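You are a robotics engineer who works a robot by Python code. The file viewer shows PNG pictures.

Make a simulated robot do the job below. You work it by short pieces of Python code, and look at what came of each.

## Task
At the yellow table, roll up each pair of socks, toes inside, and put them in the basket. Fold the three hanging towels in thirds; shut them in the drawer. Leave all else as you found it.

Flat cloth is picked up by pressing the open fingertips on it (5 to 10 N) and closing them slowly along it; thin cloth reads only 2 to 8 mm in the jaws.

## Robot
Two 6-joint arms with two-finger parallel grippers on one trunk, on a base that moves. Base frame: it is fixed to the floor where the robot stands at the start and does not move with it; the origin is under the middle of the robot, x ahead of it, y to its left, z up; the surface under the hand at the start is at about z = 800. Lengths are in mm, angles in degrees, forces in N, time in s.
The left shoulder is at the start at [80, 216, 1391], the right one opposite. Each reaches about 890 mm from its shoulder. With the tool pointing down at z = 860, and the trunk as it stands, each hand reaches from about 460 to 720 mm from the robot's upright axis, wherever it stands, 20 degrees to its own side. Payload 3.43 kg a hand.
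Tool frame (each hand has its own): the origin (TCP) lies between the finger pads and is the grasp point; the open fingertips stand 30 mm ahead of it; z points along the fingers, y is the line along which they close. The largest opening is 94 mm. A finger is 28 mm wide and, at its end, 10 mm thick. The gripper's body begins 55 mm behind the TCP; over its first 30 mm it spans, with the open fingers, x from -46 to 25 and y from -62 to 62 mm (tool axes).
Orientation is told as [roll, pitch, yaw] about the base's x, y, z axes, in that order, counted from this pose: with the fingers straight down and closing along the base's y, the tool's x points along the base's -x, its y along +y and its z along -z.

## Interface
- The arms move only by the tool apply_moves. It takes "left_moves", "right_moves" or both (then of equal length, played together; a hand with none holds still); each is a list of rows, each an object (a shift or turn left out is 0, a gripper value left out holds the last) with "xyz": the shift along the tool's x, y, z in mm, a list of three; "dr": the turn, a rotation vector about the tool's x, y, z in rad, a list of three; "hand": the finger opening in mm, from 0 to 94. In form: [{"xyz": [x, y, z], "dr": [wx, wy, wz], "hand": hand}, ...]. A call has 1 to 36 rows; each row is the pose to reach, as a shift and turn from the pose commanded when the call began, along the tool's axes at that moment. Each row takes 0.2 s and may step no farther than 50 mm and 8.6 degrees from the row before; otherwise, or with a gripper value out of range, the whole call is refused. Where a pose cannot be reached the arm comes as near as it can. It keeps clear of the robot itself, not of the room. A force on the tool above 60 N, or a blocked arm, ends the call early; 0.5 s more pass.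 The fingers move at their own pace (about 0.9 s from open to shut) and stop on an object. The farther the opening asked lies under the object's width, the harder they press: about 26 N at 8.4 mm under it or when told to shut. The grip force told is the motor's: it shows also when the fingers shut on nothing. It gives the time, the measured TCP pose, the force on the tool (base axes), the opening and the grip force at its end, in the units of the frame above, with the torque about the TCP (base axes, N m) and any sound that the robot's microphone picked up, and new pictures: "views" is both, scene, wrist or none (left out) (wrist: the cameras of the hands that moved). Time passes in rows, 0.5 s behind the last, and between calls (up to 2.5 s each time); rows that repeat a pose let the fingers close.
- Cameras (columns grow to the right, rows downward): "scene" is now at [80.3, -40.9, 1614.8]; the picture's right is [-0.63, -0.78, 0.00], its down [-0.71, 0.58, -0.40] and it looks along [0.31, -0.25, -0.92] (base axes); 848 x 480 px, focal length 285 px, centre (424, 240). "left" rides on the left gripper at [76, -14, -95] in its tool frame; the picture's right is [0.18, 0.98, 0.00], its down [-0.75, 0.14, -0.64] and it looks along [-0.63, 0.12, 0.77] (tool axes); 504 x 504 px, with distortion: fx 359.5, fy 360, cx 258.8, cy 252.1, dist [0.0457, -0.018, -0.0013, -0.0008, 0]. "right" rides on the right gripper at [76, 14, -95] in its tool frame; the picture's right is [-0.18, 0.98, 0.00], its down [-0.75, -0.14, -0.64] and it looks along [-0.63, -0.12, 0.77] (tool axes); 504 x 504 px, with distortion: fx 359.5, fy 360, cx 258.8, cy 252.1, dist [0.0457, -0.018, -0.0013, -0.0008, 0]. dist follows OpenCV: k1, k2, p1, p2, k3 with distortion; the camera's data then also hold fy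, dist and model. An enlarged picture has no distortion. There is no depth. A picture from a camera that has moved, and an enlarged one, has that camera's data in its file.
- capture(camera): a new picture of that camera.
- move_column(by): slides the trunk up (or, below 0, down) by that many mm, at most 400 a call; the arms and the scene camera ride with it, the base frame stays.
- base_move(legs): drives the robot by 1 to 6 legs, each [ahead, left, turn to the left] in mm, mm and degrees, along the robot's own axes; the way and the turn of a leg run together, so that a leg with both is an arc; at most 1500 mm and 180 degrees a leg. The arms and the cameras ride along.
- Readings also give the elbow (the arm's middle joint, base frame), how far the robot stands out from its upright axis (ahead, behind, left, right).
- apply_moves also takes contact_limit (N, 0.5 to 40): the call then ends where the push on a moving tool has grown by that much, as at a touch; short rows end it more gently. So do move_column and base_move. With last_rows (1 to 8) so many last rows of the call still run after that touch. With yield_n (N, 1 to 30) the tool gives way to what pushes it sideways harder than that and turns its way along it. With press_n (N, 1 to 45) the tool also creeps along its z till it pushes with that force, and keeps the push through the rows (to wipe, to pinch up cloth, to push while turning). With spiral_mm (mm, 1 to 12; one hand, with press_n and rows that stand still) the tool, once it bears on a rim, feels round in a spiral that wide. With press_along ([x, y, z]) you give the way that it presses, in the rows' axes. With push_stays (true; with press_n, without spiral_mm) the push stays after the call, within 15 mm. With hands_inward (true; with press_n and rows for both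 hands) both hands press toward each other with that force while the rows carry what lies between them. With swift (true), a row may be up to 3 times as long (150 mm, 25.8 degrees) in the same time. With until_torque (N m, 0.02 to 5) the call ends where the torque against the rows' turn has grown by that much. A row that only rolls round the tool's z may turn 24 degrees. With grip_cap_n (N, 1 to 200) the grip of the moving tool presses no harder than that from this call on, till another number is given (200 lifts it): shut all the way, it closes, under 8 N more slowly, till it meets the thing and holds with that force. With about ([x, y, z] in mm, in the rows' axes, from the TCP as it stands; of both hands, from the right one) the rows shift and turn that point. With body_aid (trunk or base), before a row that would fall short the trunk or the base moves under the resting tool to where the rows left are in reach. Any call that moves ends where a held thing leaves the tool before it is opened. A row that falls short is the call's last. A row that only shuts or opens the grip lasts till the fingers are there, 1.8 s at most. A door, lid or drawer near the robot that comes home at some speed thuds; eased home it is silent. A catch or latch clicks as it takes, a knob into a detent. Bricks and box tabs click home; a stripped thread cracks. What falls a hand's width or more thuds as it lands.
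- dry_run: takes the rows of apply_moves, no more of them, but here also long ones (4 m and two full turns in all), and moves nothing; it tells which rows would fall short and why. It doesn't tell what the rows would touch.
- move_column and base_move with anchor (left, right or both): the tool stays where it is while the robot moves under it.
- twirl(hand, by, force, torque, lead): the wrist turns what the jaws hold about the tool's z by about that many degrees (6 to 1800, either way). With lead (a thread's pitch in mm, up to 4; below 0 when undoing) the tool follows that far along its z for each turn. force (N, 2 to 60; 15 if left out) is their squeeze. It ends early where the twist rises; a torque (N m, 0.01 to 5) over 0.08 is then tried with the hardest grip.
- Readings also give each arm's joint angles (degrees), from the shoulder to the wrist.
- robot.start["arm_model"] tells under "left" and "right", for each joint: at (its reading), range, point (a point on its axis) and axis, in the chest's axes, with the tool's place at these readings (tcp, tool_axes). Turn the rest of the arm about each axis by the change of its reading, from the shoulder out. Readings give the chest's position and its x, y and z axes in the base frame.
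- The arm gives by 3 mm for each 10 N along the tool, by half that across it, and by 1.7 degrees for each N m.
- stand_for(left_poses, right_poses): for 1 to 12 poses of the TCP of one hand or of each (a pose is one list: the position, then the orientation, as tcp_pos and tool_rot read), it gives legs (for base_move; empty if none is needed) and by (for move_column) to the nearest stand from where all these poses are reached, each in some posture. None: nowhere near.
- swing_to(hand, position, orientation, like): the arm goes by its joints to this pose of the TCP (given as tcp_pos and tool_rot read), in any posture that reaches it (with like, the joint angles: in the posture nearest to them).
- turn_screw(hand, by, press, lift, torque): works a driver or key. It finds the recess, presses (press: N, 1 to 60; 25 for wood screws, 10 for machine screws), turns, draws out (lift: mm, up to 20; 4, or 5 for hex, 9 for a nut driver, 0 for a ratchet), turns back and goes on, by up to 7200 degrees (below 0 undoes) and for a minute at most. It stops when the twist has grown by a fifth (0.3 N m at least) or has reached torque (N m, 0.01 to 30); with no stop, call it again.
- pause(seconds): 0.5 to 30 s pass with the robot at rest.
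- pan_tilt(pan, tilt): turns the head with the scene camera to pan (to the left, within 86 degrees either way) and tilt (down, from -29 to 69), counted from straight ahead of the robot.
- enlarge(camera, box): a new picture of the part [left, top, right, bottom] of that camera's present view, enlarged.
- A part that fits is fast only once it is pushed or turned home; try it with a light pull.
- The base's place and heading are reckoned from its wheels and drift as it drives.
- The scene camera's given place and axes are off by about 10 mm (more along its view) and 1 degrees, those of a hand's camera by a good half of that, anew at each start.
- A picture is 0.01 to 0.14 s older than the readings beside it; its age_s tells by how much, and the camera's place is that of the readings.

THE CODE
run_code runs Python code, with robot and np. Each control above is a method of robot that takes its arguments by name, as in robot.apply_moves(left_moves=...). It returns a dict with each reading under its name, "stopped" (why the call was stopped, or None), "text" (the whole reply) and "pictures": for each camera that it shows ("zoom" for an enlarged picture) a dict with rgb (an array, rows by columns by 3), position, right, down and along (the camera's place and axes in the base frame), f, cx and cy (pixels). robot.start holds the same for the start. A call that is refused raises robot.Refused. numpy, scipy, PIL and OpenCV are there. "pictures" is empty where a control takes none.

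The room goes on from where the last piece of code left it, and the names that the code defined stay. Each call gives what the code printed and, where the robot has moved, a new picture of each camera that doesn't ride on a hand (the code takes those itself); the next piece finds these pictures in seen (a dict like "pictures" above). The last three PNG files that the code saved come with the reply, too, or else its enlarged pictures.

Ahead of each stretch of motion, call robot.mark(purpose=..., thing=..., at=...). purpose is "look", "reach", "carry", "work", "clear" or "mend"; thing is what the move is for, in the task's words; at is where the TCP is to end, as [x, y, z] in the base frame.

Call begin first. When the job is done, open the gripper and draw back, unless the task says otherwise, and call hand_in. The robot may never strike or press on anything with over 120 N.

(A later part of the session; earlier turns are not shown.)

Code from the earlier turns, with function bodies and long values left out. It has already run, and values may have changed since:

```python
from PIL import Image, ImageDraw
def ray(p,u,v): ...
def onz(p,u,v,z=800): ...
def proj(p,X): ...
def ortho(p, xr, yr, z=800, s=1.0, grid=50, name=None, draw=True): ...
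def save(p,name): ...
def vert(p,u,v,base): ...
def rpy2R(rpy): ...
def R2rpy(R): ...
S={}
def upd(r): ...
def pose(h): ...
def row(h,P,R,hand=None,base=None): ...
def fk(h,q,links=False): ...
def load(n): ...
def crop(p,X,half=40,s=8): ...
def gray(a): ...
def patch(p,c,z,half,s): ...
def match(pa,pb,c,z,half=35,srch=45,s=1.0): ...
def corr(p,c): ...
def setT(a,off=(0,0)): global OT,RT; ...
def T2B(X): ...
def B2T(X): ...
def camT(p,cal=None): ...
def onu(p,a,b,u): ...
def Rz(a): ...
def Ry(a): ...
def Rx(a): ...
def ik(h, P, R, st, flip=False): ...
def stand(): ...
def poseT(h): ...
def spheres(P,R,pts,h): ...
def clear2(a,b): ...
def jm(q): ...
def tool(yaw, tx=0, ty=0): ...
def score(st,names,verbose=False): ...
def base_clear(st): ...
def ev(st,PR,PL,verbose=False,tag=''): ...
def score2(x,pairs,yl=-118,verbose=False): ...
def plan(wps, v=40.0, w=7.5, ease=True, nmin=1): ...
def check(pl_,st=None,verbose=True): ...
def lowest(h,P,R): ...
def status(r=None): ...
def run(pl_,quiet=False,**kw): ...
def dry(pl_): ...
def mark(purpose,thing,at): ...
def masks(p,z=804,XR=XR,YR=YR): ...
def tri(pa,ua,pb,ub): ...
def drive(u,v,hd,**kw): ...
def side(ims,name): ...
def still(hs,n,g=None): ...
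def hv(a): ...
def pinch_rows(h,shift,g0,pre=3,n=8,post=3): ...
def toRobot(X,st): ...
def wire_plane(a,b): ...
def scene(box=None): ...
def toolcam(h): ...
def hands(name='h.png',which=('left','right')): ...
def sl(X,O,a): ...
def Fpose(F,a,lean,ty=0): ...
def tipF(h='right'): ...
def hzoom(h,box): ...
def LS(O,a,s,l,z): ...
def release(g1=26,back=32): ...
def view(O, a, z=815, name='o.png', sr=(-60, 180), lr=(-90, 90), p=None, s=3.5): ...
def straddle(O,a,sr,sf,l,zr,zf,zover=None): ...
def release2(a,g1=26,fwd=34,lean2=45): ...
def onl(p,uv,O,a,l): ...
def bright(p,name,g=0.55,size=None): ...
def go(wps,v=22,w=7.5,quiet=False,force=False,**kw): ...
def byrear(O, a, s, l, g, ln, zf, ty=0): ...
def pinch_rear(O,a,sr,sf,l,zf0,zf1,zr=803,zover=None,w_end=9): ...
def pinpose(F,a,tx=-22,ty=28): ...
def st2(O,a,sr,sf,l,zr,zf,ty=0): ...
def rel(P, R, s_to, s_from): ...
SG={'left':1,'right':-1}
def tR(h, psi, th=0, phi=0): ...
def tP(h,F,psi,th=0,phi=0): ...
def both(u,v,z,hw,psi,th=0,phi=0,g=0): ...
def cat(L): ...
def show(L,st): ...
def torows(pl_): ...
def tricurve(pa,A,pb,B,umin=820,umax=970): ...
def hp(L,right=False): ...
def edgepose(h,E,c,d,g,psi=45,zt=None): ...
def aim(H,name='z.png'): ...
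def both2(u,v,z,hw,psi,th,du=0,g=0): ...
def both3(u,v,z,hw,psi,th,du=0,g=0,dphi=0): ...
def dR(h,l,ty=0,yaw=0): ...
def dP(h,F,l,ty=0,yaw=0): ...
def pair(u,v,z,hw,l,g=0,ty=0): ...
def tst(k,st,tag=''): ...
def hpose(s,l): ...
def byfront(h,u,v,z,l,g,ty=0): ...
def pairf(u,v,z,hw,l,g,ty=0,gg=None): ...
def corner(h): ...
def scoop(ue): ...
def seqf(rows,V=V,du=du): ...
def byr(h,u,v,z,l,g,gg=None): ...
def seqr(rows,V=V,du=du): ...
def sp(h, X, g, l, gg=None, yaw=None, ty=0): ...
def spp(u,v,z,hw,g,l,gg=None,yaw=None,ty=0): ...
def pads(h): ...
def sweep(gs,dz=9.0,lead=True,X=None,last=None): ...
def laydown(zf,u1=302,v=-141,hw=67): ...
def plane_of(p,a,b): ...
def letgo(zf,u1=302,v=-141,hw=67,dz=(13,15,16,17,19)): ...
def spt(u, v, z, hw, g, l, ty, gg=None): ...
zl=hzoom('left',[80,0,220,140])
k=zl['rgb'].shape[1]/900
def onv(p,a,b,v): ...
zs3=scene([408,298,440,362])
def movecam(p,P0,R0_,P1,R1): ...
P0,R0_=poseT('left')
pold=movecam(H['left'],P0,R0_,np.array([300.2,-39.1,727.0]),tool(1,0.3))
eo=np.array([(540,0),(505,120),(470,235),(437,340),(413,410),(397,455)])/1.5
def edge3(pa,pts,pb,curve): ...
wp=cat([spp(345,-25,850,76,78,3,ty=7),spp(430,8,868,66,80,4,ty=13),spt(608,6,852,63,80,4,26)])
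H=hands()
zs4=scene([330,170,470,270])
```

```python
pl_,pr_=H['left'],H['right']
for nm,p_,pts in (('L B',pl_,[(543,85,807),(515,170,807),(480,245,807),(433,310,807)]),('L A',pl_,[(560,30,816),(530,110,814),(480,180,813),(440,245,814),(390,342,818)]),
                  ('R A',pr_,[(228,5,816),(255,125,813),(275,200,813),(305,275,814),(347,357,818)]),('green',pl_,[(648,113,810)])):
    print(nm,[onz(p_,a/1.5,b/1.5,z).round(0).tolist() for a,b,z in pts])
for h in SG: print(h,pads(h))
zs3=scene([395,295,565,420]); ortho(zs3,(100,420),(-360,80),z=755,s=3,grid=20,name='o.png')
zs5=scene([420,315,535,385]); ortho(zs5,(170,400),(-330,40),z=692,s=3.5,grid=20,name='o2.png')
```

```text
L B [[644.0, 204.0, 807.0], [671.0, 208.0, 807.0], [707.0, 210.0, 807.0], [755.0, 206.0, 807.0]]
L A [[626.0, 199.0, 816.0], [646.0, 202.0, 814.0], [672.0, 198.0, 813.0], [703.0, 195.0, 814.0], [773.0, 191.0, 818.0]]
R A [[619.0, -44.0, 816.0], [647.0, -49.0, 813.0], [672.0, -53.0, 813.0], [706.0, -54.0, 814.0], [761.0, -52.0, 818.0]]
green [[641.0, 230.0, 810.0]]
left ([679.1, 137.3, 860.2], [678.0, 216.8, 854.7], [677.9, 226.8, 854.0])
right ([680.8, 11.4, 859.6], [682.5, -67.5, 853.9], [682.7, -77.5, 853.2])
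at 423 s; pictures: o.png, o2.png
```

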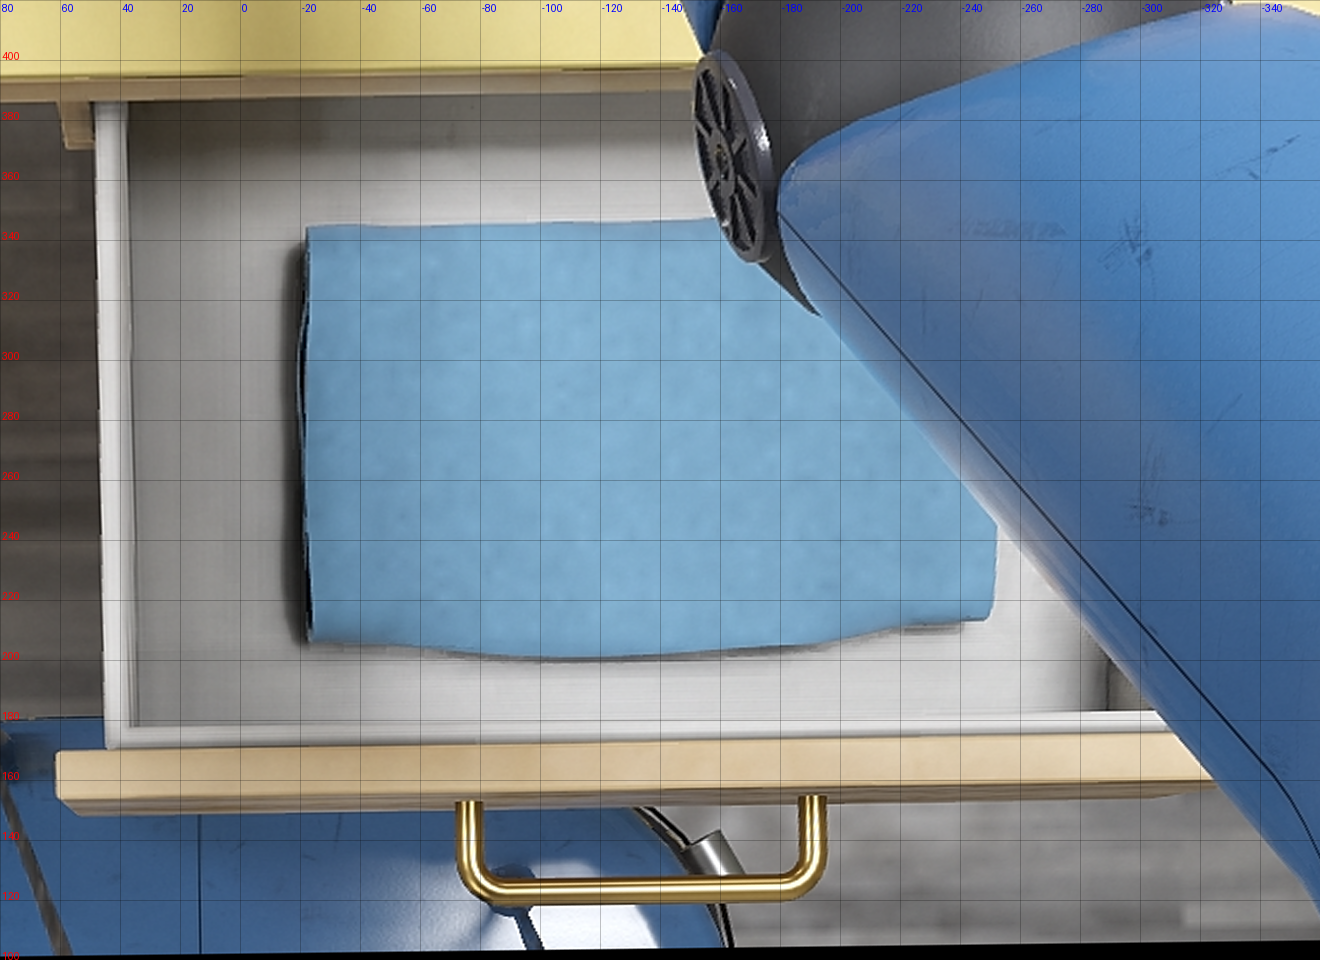

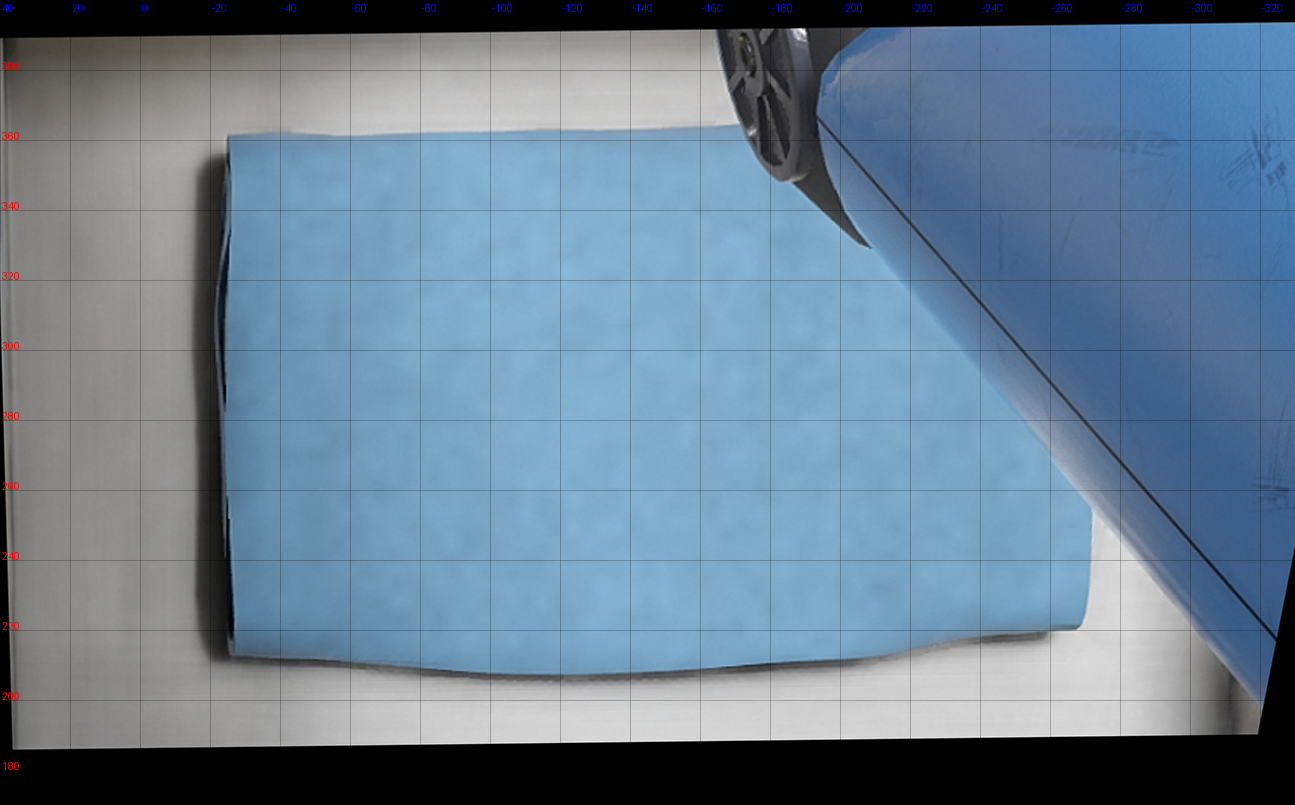

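```python
rows=[(675,75.5,838,4,26),(676,75.5,820,4,26),(676,75.5,810,4,26),(676,75.5,806.8,4,26),(675,74,806.8,4,25.5),(669,67,806.8,4,24),(659,57,806.8,4,21),(645,47,806.9,4,17.5),(629,40,807,4,13.5),(612,35,807.2,4,9),(596,33,807.4,4.3,5),(584,32,807.6,5,2),(578,32,807.7,5.7,0)]
L=cat([spt(u,v,z,64.5,78,l,ty) for u,v,z,l,ty in rows]); check(L); dry(L)
assert robot.dry_run(**torows(L))['text'].startswith('every')
r=run(L); H=hands()
for h in SG: print(h,pads(h),np.array(S[h+'_ft_force']),np.array(S[h+'_torque']))
zs4=scene([340,195,480,295]); ortho(zs4,(480,740),(-160,240),z=812,s=3,grid=20,name='o.png')
```

```text
left rows 13 joint margins [ 98.  92.  49. 158.  32. 163.] slack 38 elbow low 1040 body low 868
right rows 13 joint margins [ 91.  87.  38. 158.  33. 154.] slack 19 elbow low 1058 body low 868
arm-arm 74
dry: every row is in reach
l T [593.1 139.7 835.5] z [0.01, -0.11, -0.99] F [1.5, -2.3, 7.3] w 77.1 gf 1.0 q [ -8.  32.  52.   6. -83.   8.]
r T [596.6 -72.1 835.5] z [0.0, 0.1, -0.99] F [2.4, -0.3, 4.2] w 79.4 gf 0.2 q [-11.  34.  50.   6. -82.  10.]
t 426.3 stand [ -18.9   18.8    0.2 1394. ]
  > left joints allow a turn about the tool's z of: [180.0, -160.0]
  > right joints allow a turn about the tool's z of: [160.0, -180.0]
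left ([594.0, 98.2, 809.8], [592.6, 174.9, 801.6], [592.4, 184.8, 800.5]) [ 1.5 -2.3  7.3] [-0.2  0.1  0.1]
right ([596.3, -29.5, 809.8], [597.1, -108.5, 801.5], [597.2, -118.4, 800.5]) [ 2.4 -0.3  4.2] [ 0.2 -0.2  0.1]
at 426 s; pictures: scene, h.png, o.png
```

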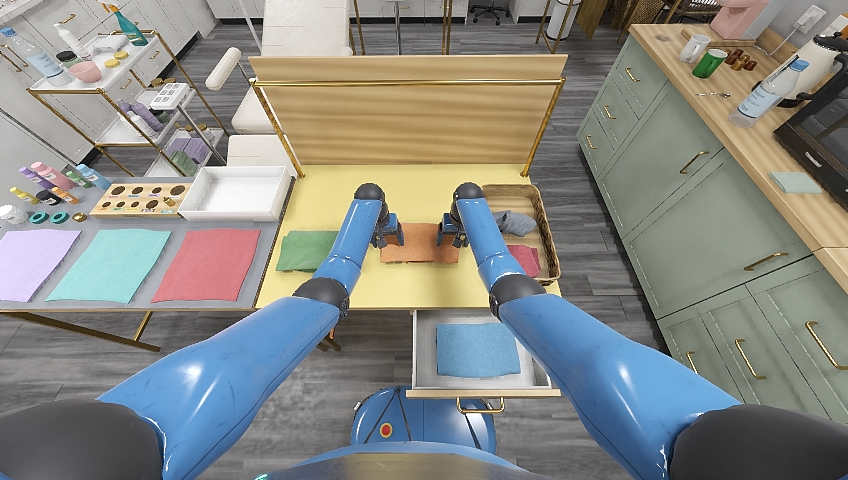

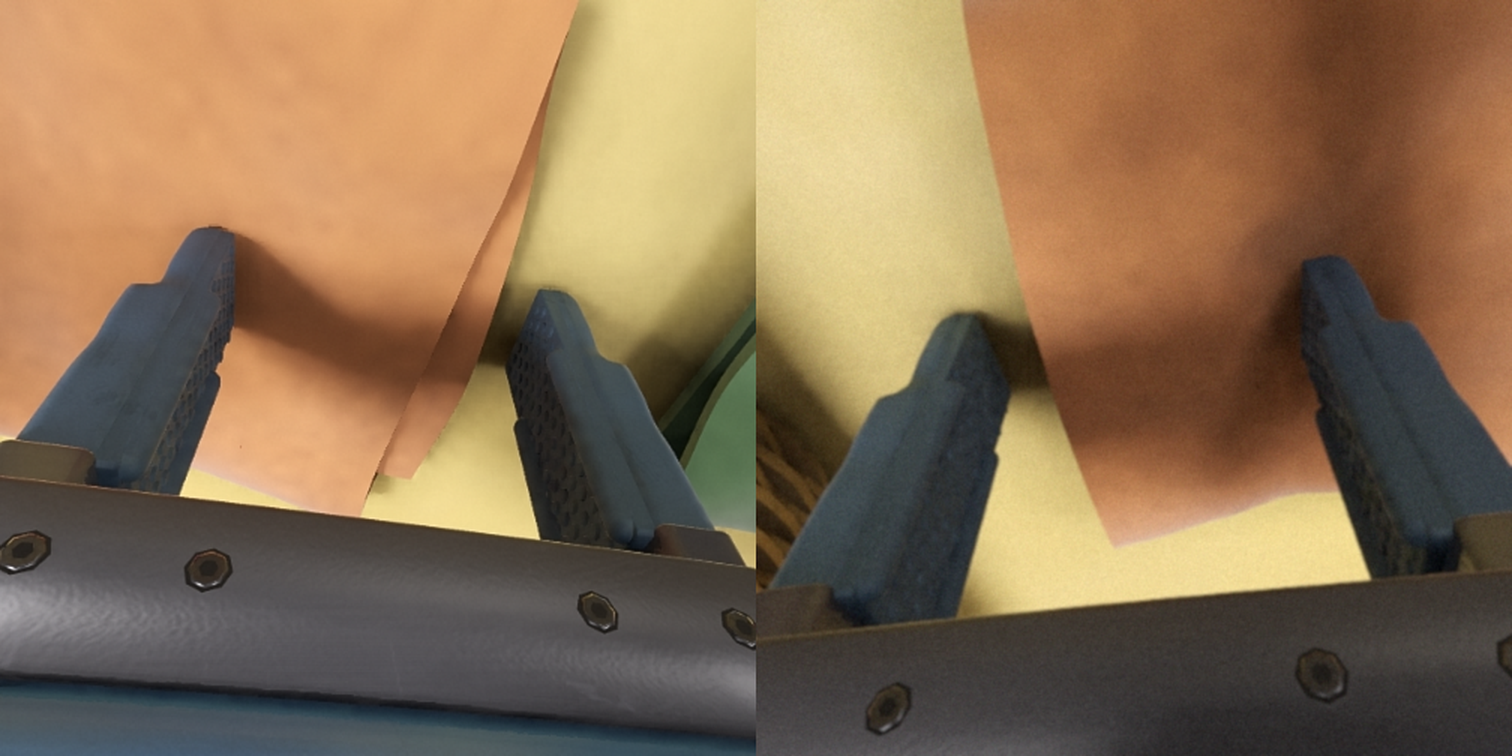

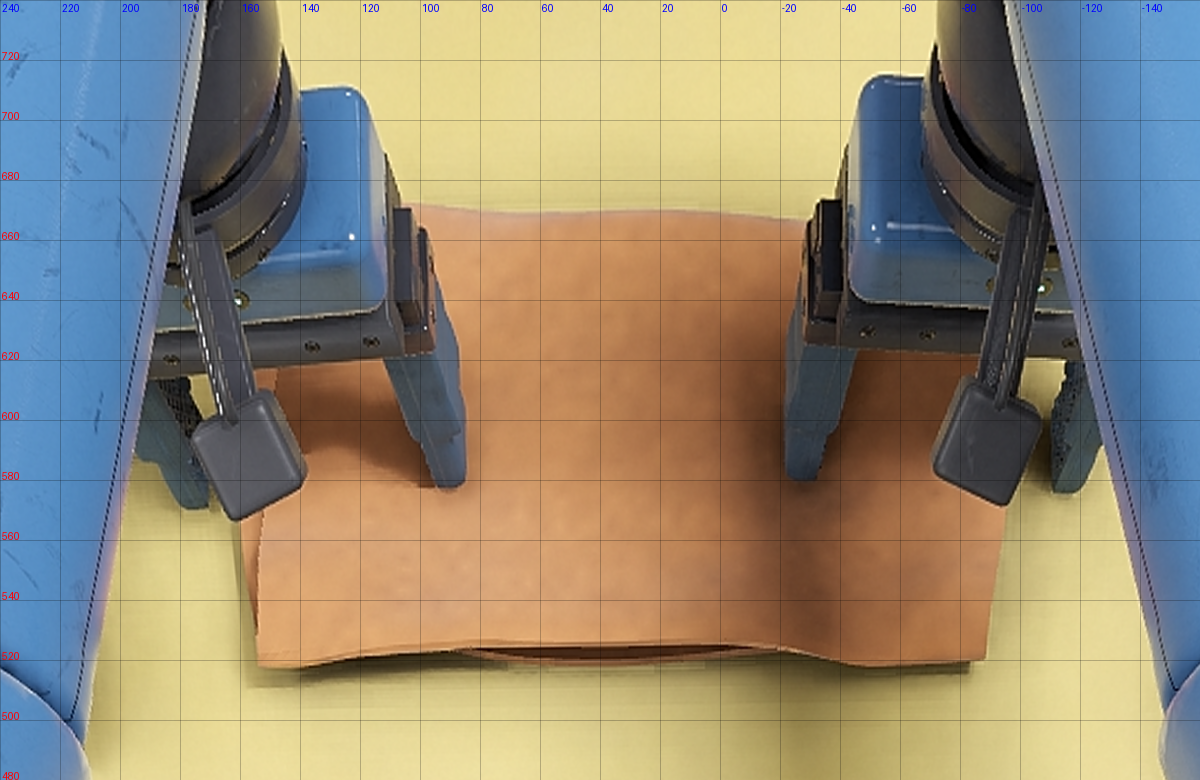

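```python
def pinch():
    L=sweep([78,71,64,57,50,43,36,30,24,19,16,16],dz=9.0)
    for h in SG: L[h]=[(P,R,g) for (P,R,_),g in zip(L[h],[71,64,57,50,43,36,30,24,18,0,0,0])]
    return L
mark('work','orange towel, pinch side edges',[596,-46,836])
L=pinch(); dry(L); r=run(L); H=hands()
for h in SG: print(h,pads(h),np.array(S[h+'_ft_force']),np.array(S[h+'_torque']))
zs4=scene([360,205,480,285]); Image.fromarray(zs4['rgb']).save('z2.png')
```

```text
dry: every row is in reach
l T [592.9 117.5 835.5] z [-0.0, -0.34, -0.94] F [2.0, 1.8, 4.8] w 11.8 gf 22.1 q [ -6.  33.  49.  20. -81.   3.]
r T [596.1 -48.  836.3] z [-0.01, 0.34, -0.94] F [-0.6, -2.4, 9.6] w 13.6 gf 25.5 q [ -8.  34.  46.  20. -79.   4.]
t 429.3 stand [ -19.8   19.     0.2 1394. ]
  > left joints allow a turn about the tool's z of: [170.0, -170.0]
  > right joints allow a turn about the tool's z of: [160.0, -170.0]
left ([593.0, 101.8, 809.3], [592.8, 112.9, 805.3], [592.6, 122.3, 801.9]) [2.  1.8 4.8] [0.1 0.1 0.2]
right ([595.6, -31.4, 810.4], [595.9, -44.1, 805.8], [596.1, -53.5, 802.4]) [-0.6 -2.4  9.6] [-0.1 -0.2  0.1]
at 429 s; pictures: scene, h.png, z2.png
```

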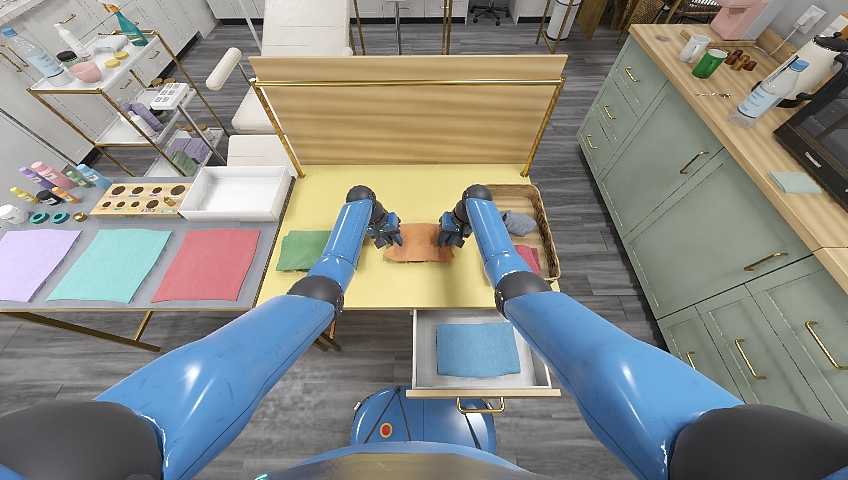

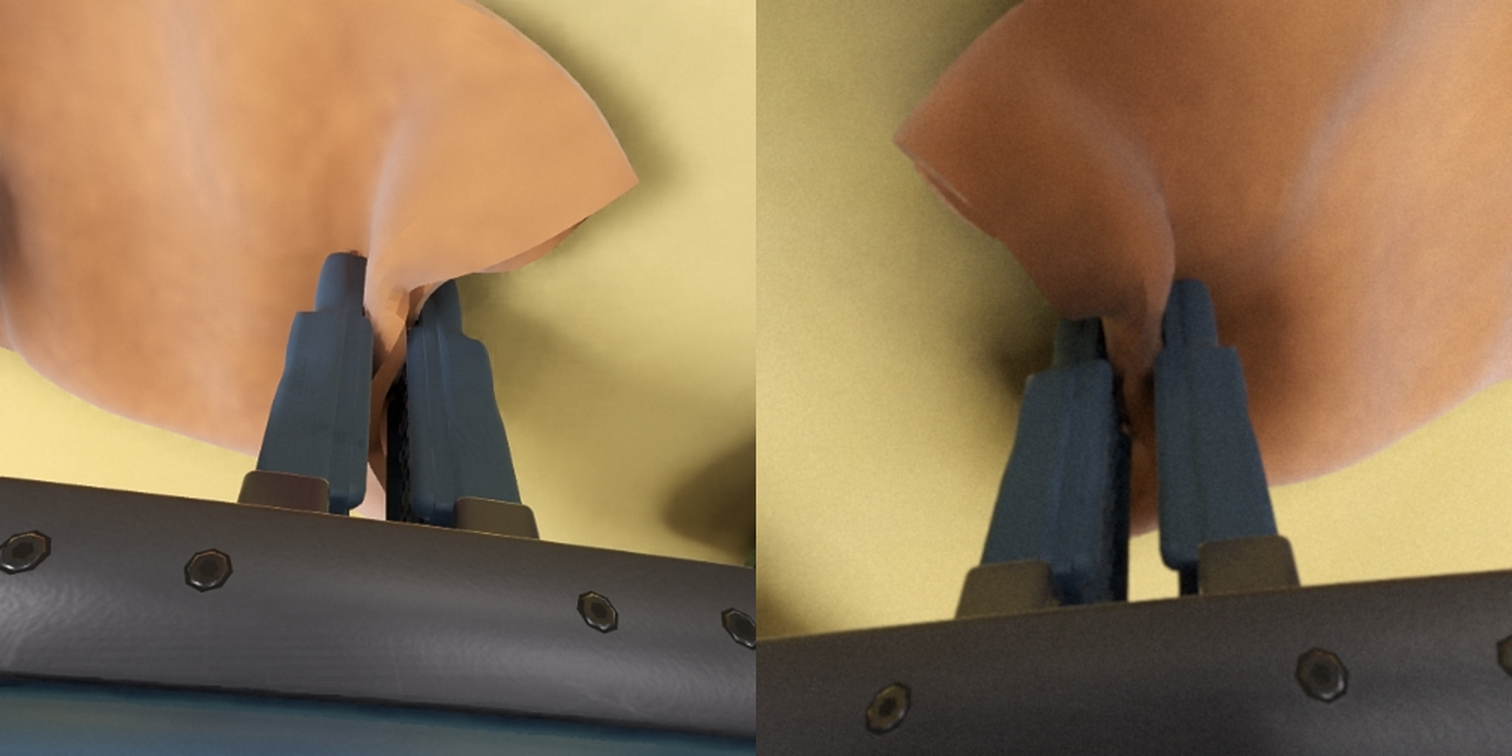

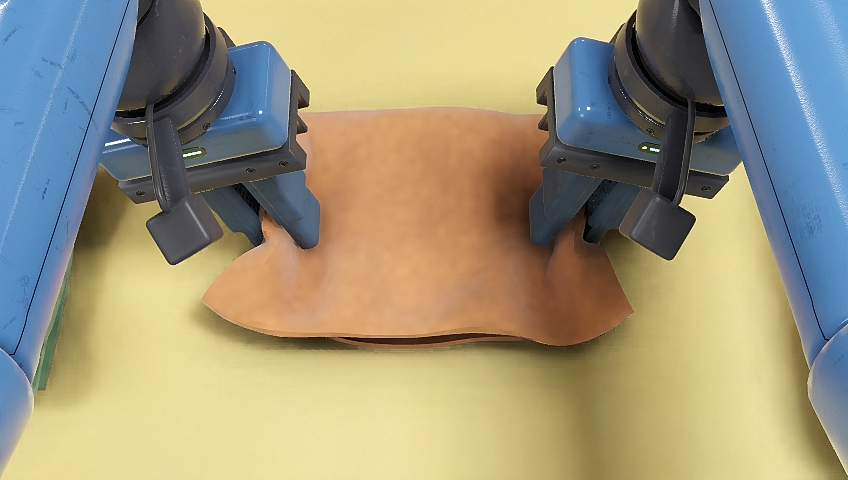

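```python
mark('carry','orange towel',[295,-220,735])
L=cat([spp(594,35,z,hw,13,l,0) for z,hw,l in((817,66,20),(827,63,20),(841,59,20),(853,57,20),(859,56,20))]); dry(L)
r=run(L); H=hands()
zs4=scene([360,200,480,280]); bright(zs4,'z2.png',0.8,(1400,792))
```

```text
dry: every row is in reach
l T [591.9 107.  881.6] z [0.0, -0.35, -0.94] F [0.5, 0.0, -0.1] w 11.1 gf 20.3 q [ -6.  30.  62.  20. -90.   8.]
r T [594.4 -36.4 880.9] z [-0.01, 0.34, -0.94] F [-0.6, 0.0, 0.3] w 11.8 gf 20.6 q [ -9.  32.  59.  20. -88.   8.]
t 431.1 stand [ -18.    19.1    0.2 1394. ]
  > left joints allow a turn about the tool's z of: [180.0, -160.0]
  > right joints allow a turn about the tool's z of: [160.0, -180.0]
at 431 s; pictures: scene, h.png, z2.png
```

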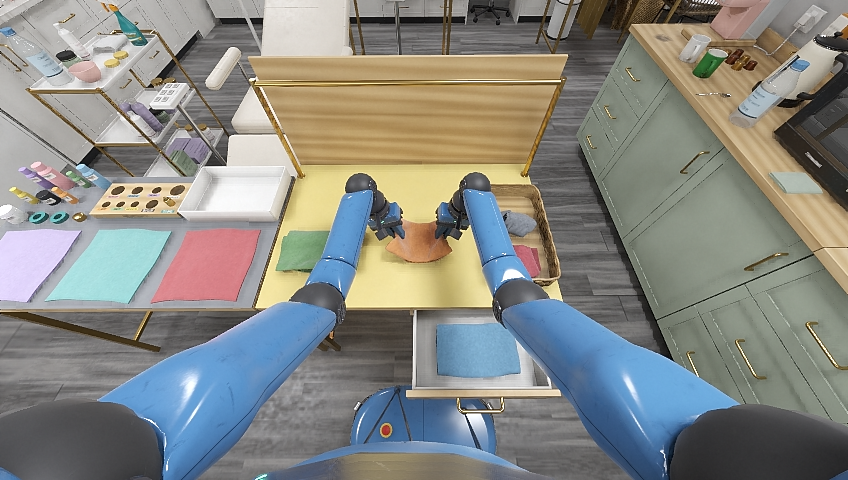

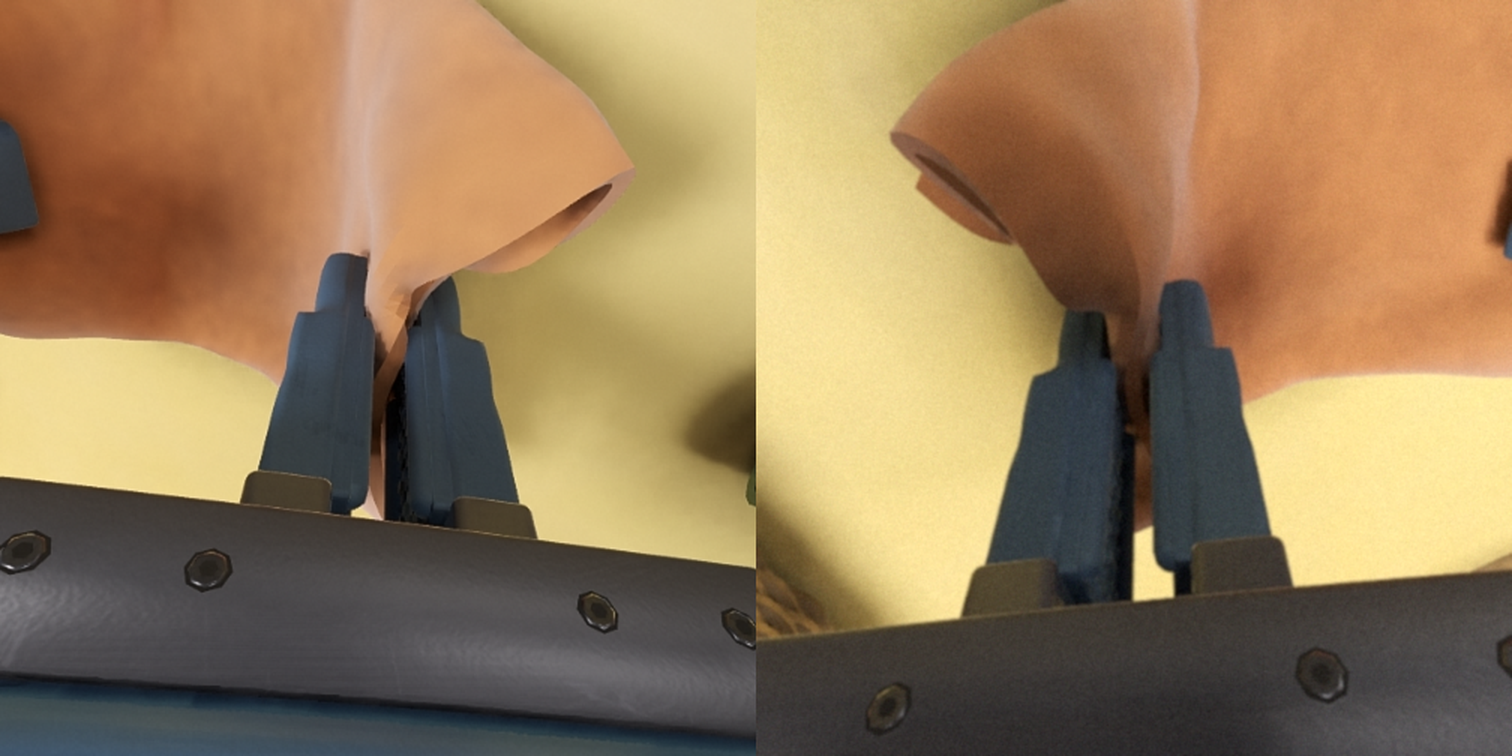

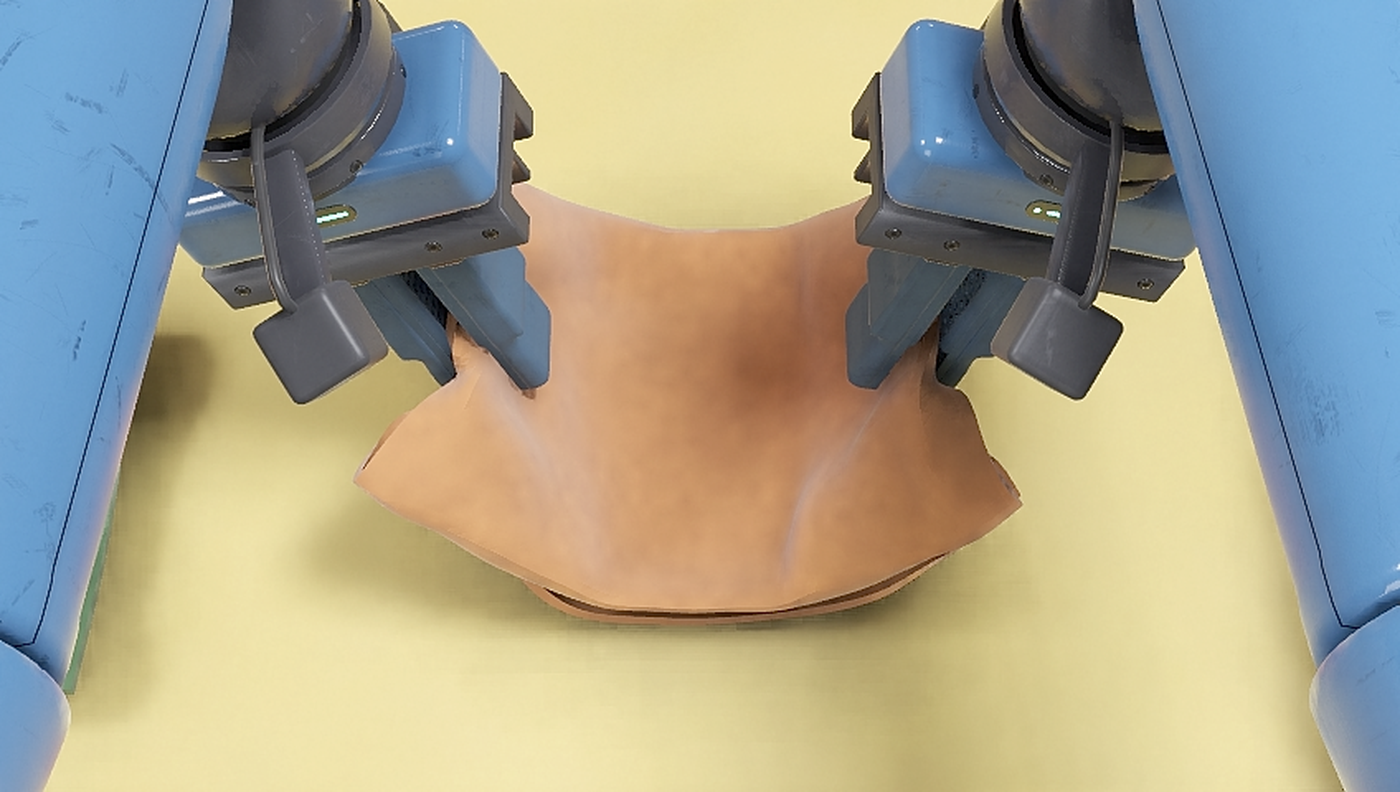

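```python
wp=cat([spp(u,v,z,56,12,20,0,ty=ty) for u,v,z,ty in((555,30,876,0),(430,2,880,1),(345,-55,874,3),(292,-130,858,4),(284,-143,820,3),(283,-143,765,0))])
pl0=plan(wp,v=30); check(pl0); dry(pl0)
r=go(wp,v=30); H=hands()
zs3=scene([420,305,550,400]); bright(zs3,'z2.png',0.8,(1400,792))
```

```text
left rows 17 joint margins [ 58.  58.  32. 144.  14. 122.] slack 79 elbow low 974 body low 821
right rows 17 joint margins [ 84.  46.  24. 143.  10. 150.] slack 72 elbow low 975 body low 821
arm-arm 50
dry: every row is in reach
l T [281.3 -70.6 789.8] z [0.01, -0.34, -0.94] F [1.7, -0.2, 2.7] w 11.1 gf 20.6 q [-47.  -5.  93.  14. -73.  46.]
r T [ 283.7 -214.1  790.4] z [0.0, 0.35, -0.94] F [-0.3, -0.8, 2.6] w 11.8 gf 20.8 q [ 22. -18. 105.  19. -94. -23.]
t 434.9 stand [ -18.    18.9    0.2 1394.1]
  > left joints allow a turn about the tool's z of: [210.0, -120.0]
  > right joints allow a turn about the tool's z of: [190.0, -150.0]
at 435 s; pictures: scene, h.png, z2.png
```

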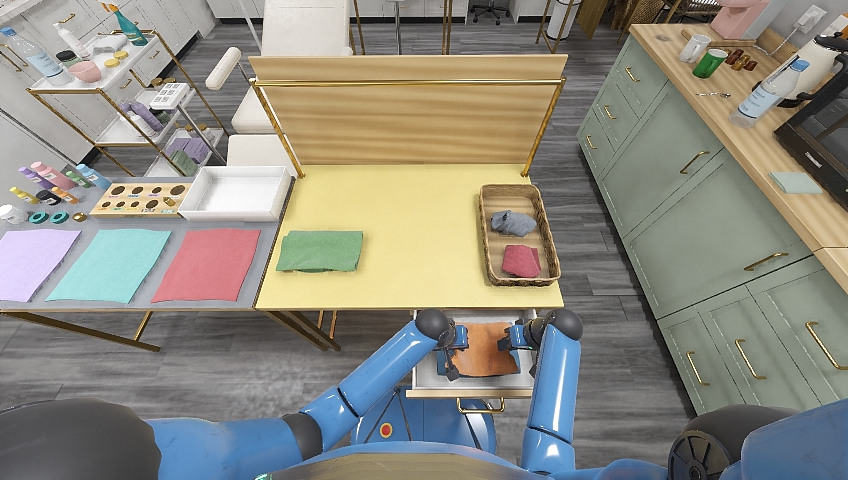

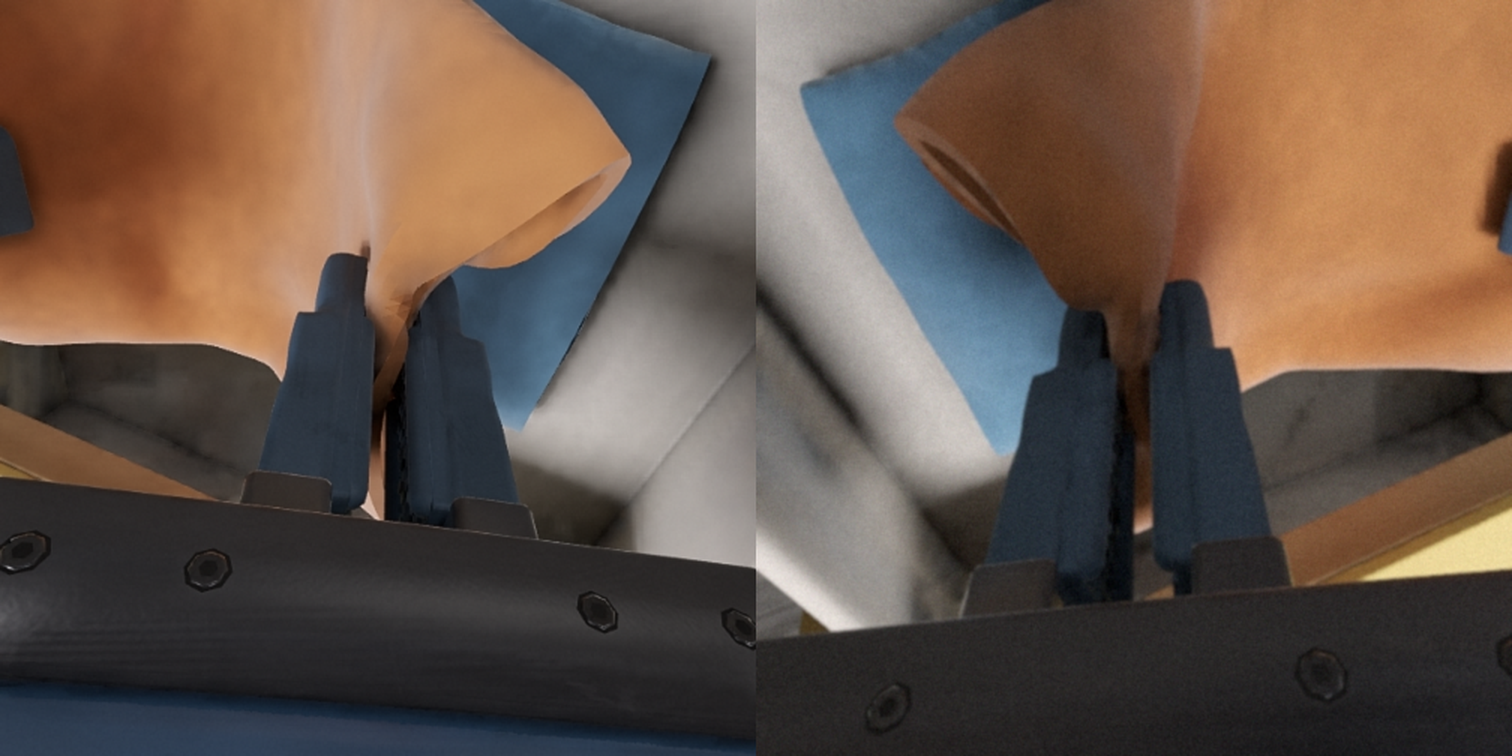

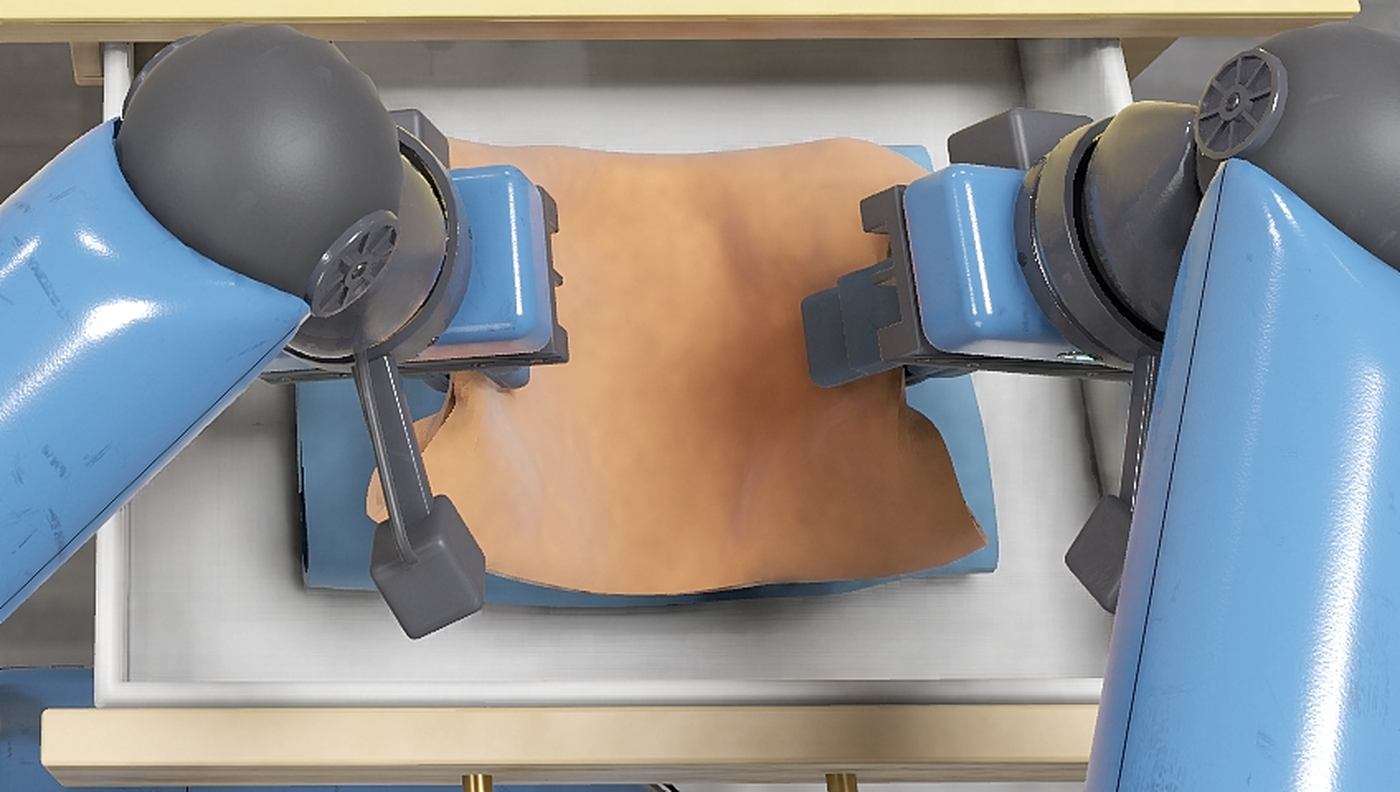

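```python
def setdown(zt,u1,v,hw):
    # zt: top of what lies below
    a=[spp(u1+du_,v,zt+dz,hw+dh,12,l,0) for du_,dz,dh,l in((-5,58,-10,20),(-5,46,-10,20),(-3,36,-7,18),(-1,28,-3,15),(0,22,-1,12),(0,20,0,11))]
    b=[spp(u1,v,zt+z,hw,g,l,gg) for z,g,l,gg in((20,12,11,22),(21,22,8,36),(22,36,5,52),(23,52,2,70),(25,70,0,70))]
    return cat(a),cat(b)
La,Lb=setdown(692,288,-143,66); dry({h:La[h]+Lb[h] for h in SG})
r=run(La,quiet=True)
mark('clear','orange towel',Lb['right'][-1][0])
r=run(Lb); H=hands()
zs3=scene([420,305,550,400]); bright(zs3,'z2.png',0.8,(1400,792))
```

```text
dry: every row is in reach
l T [285.2 -41.8 746.9] z [0.0, -0.0, -1.0] F [-0.3, -0.2, 0.6] w 70.3 gf 0.0 q [-51.   2.  80.   0. -82.  52.]
r T [ 289.6 -244.   747.1] z [0.0, -0.0, -1.0] F [0.9, 1.7, 0.3] w 70.4 gf 0.0 q [ 12. -18.  99.  -0. -81. -13.]
t 438.3 stand [ -18.3   19.1    0.2 1394. ]
  > left joints allow a turn about the tool's z of: [220.0, -120.0]
  > right joints allow a turn about the tool's z of: [180.0, -160.0]
at 438 s; pictures: scene, h.png, z2.png
```

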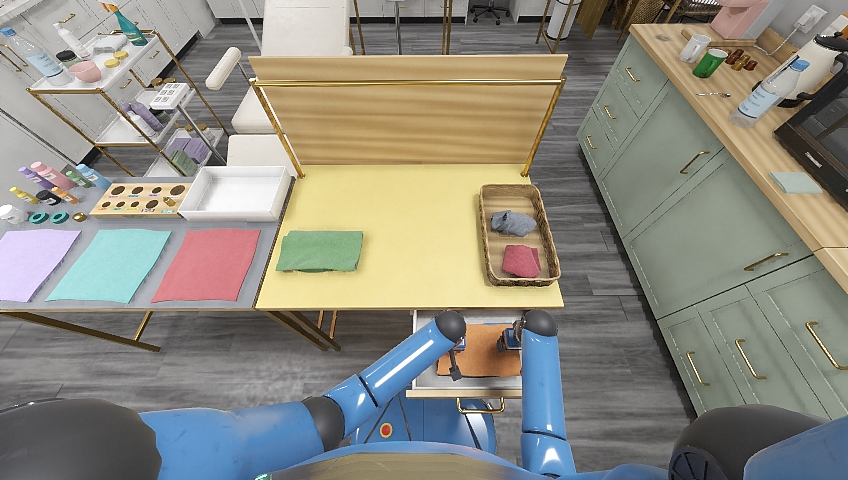

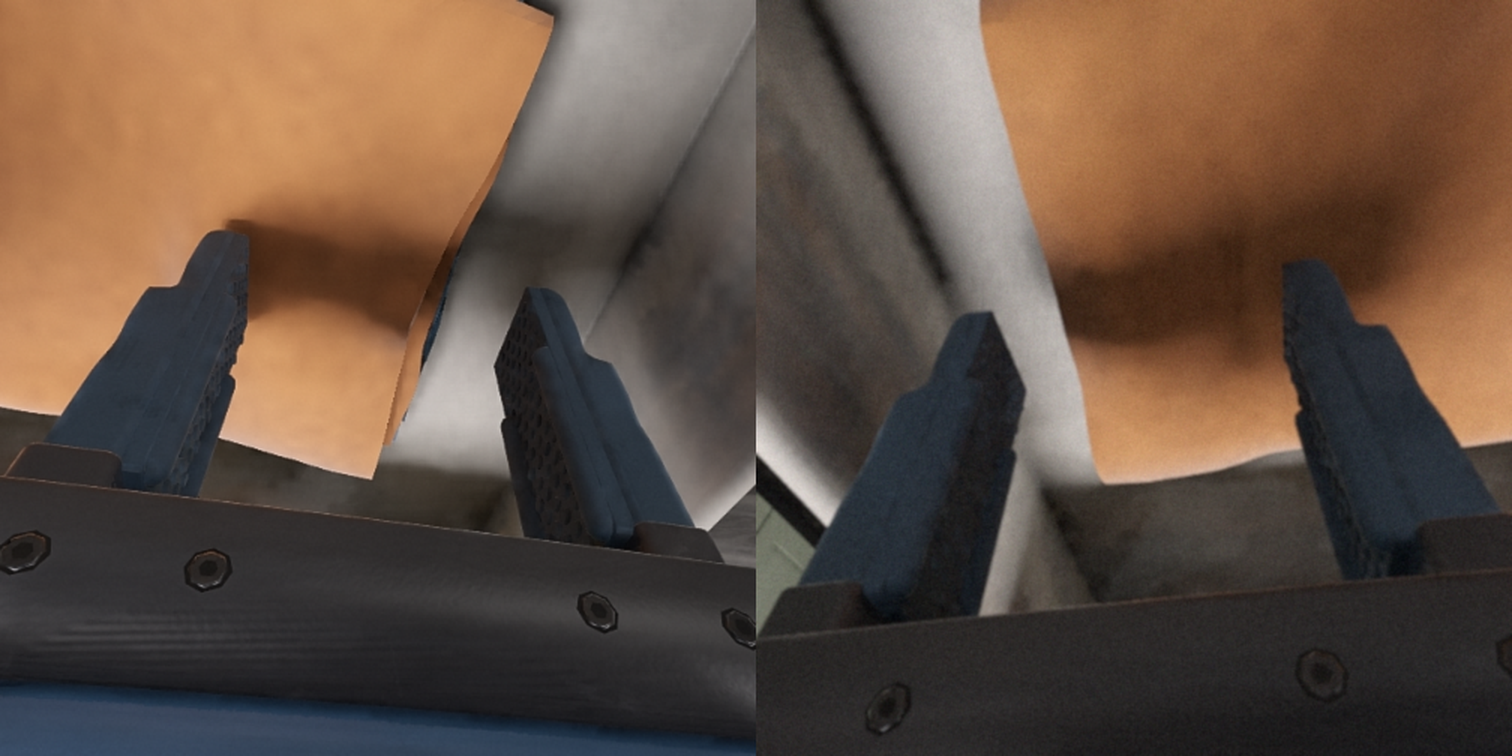

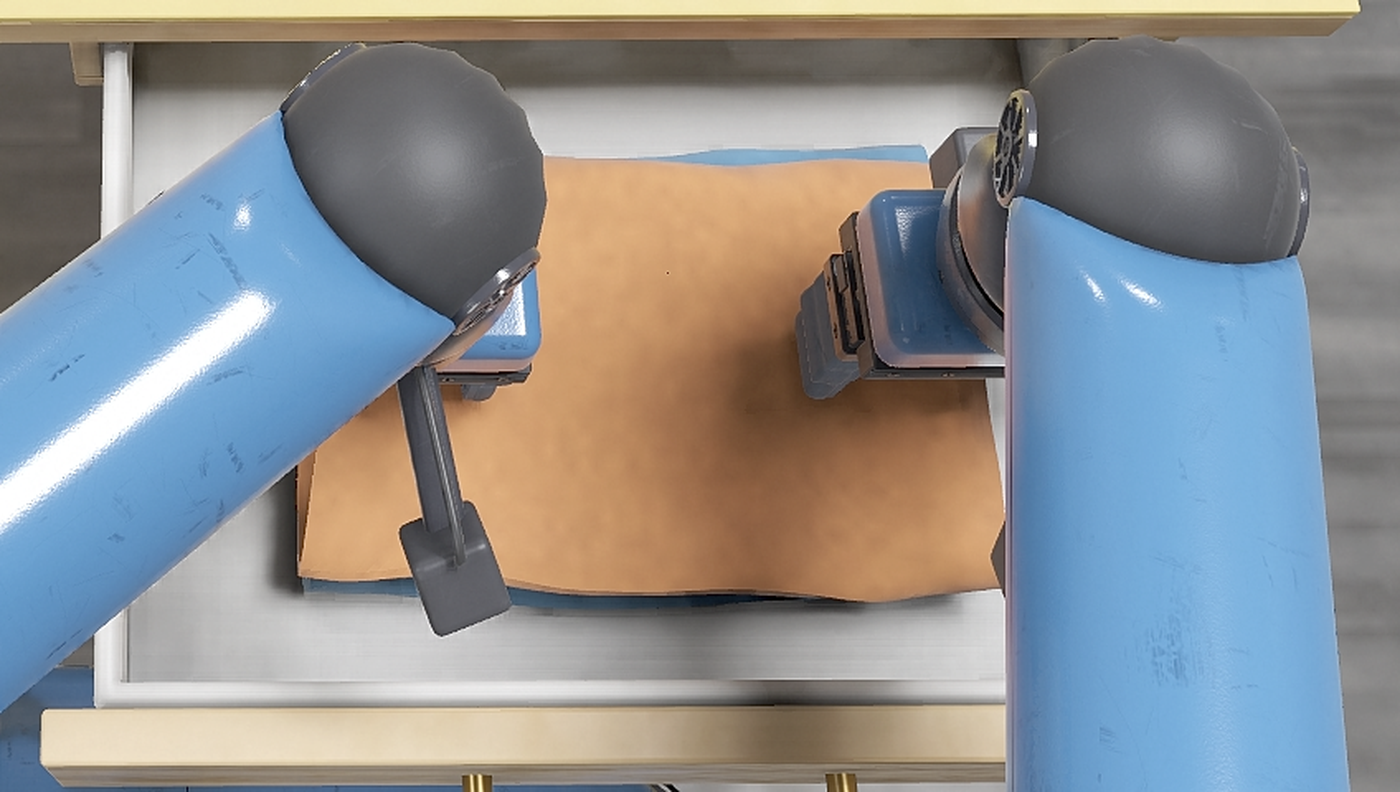

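```python
pold=H['left']
stG=(-30,230,0.3,1394)
tst(spp(560,350,809,65,78,6),stG,'open'); tst(spp(560,350,809,67,13,20),stG,'shut')
wp=cat([spp(288,-143,750,66,70,0),spp(291,-132,785,70,72,0,ty=2),spp(296,-55,820,88,76,2,ty=3)])
pl0=plan(wp,v=28); check(pl0); dry(pl0)
mark('reach','green towel',spp(560,350,809,65,78,6)['right'][0])
r=go(wp,v=28); H=hands()
zl=hzoom('left',[20,0,220,200]); bright(zl,'z.png',0.7,(900,900))
zs3=scene([420,305,550,400]); ortho(zs3,(170,400),(-330,40),z=704,s=3.5,grid=20,name='o2.png')
```

```text
open l q[  3.  26.  62.   6. -88.  -3.] sl 62 elbow [ 273.  227. 1086.] | r q[-22.  36.  45.   6. -79.  20.] sl 27 elbow [ 306. -126. 1123.] aa 83
shut l q[  6.  27.  59.  20. -88.  -7.] sl 54 elbow [ 277.  237. 1088.] | r q[-19.  35.  46.  20. -75.  14.] sl 28 elbow [ 303. -138. 1117.] aa 74
left rows 8 joint margins [ 56.  52.  33. 163.  18. 120.] slack 127 elbow low 974 body low 816
right rows 8 joint margins [ 95.  45.  27. 162.  19. 159.] slack 197 elbow low 983 body low 817
arm-arm 56
dry: every row is in reach
l T [292.9  70.6 848.2] z [0.05, -0.03, -1.0] F [2.5, -1.1, 0.9] w 76.3 gf 0.2 q [-36. -13. 113.  -0. -97.  36.]
r T [ 297.2 -181.6  848.1] z [0.05, 0.03, -1.0] F [-1.1, -0.4, 0.4] w 76.4 gf 0.2 q [ -2. -21. 120.   2. -96.   2.]
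t 440.5 stand [ -18.    18.8    0.2 1394. ]
  > left joints allow a turn about the tool's z of: [200.0, -130.0]
  > right joints allow a turn about the tool's z of: [170.0, -170.0]
at 441 s; pictures: scene, h.png, z.png, o2.png
```

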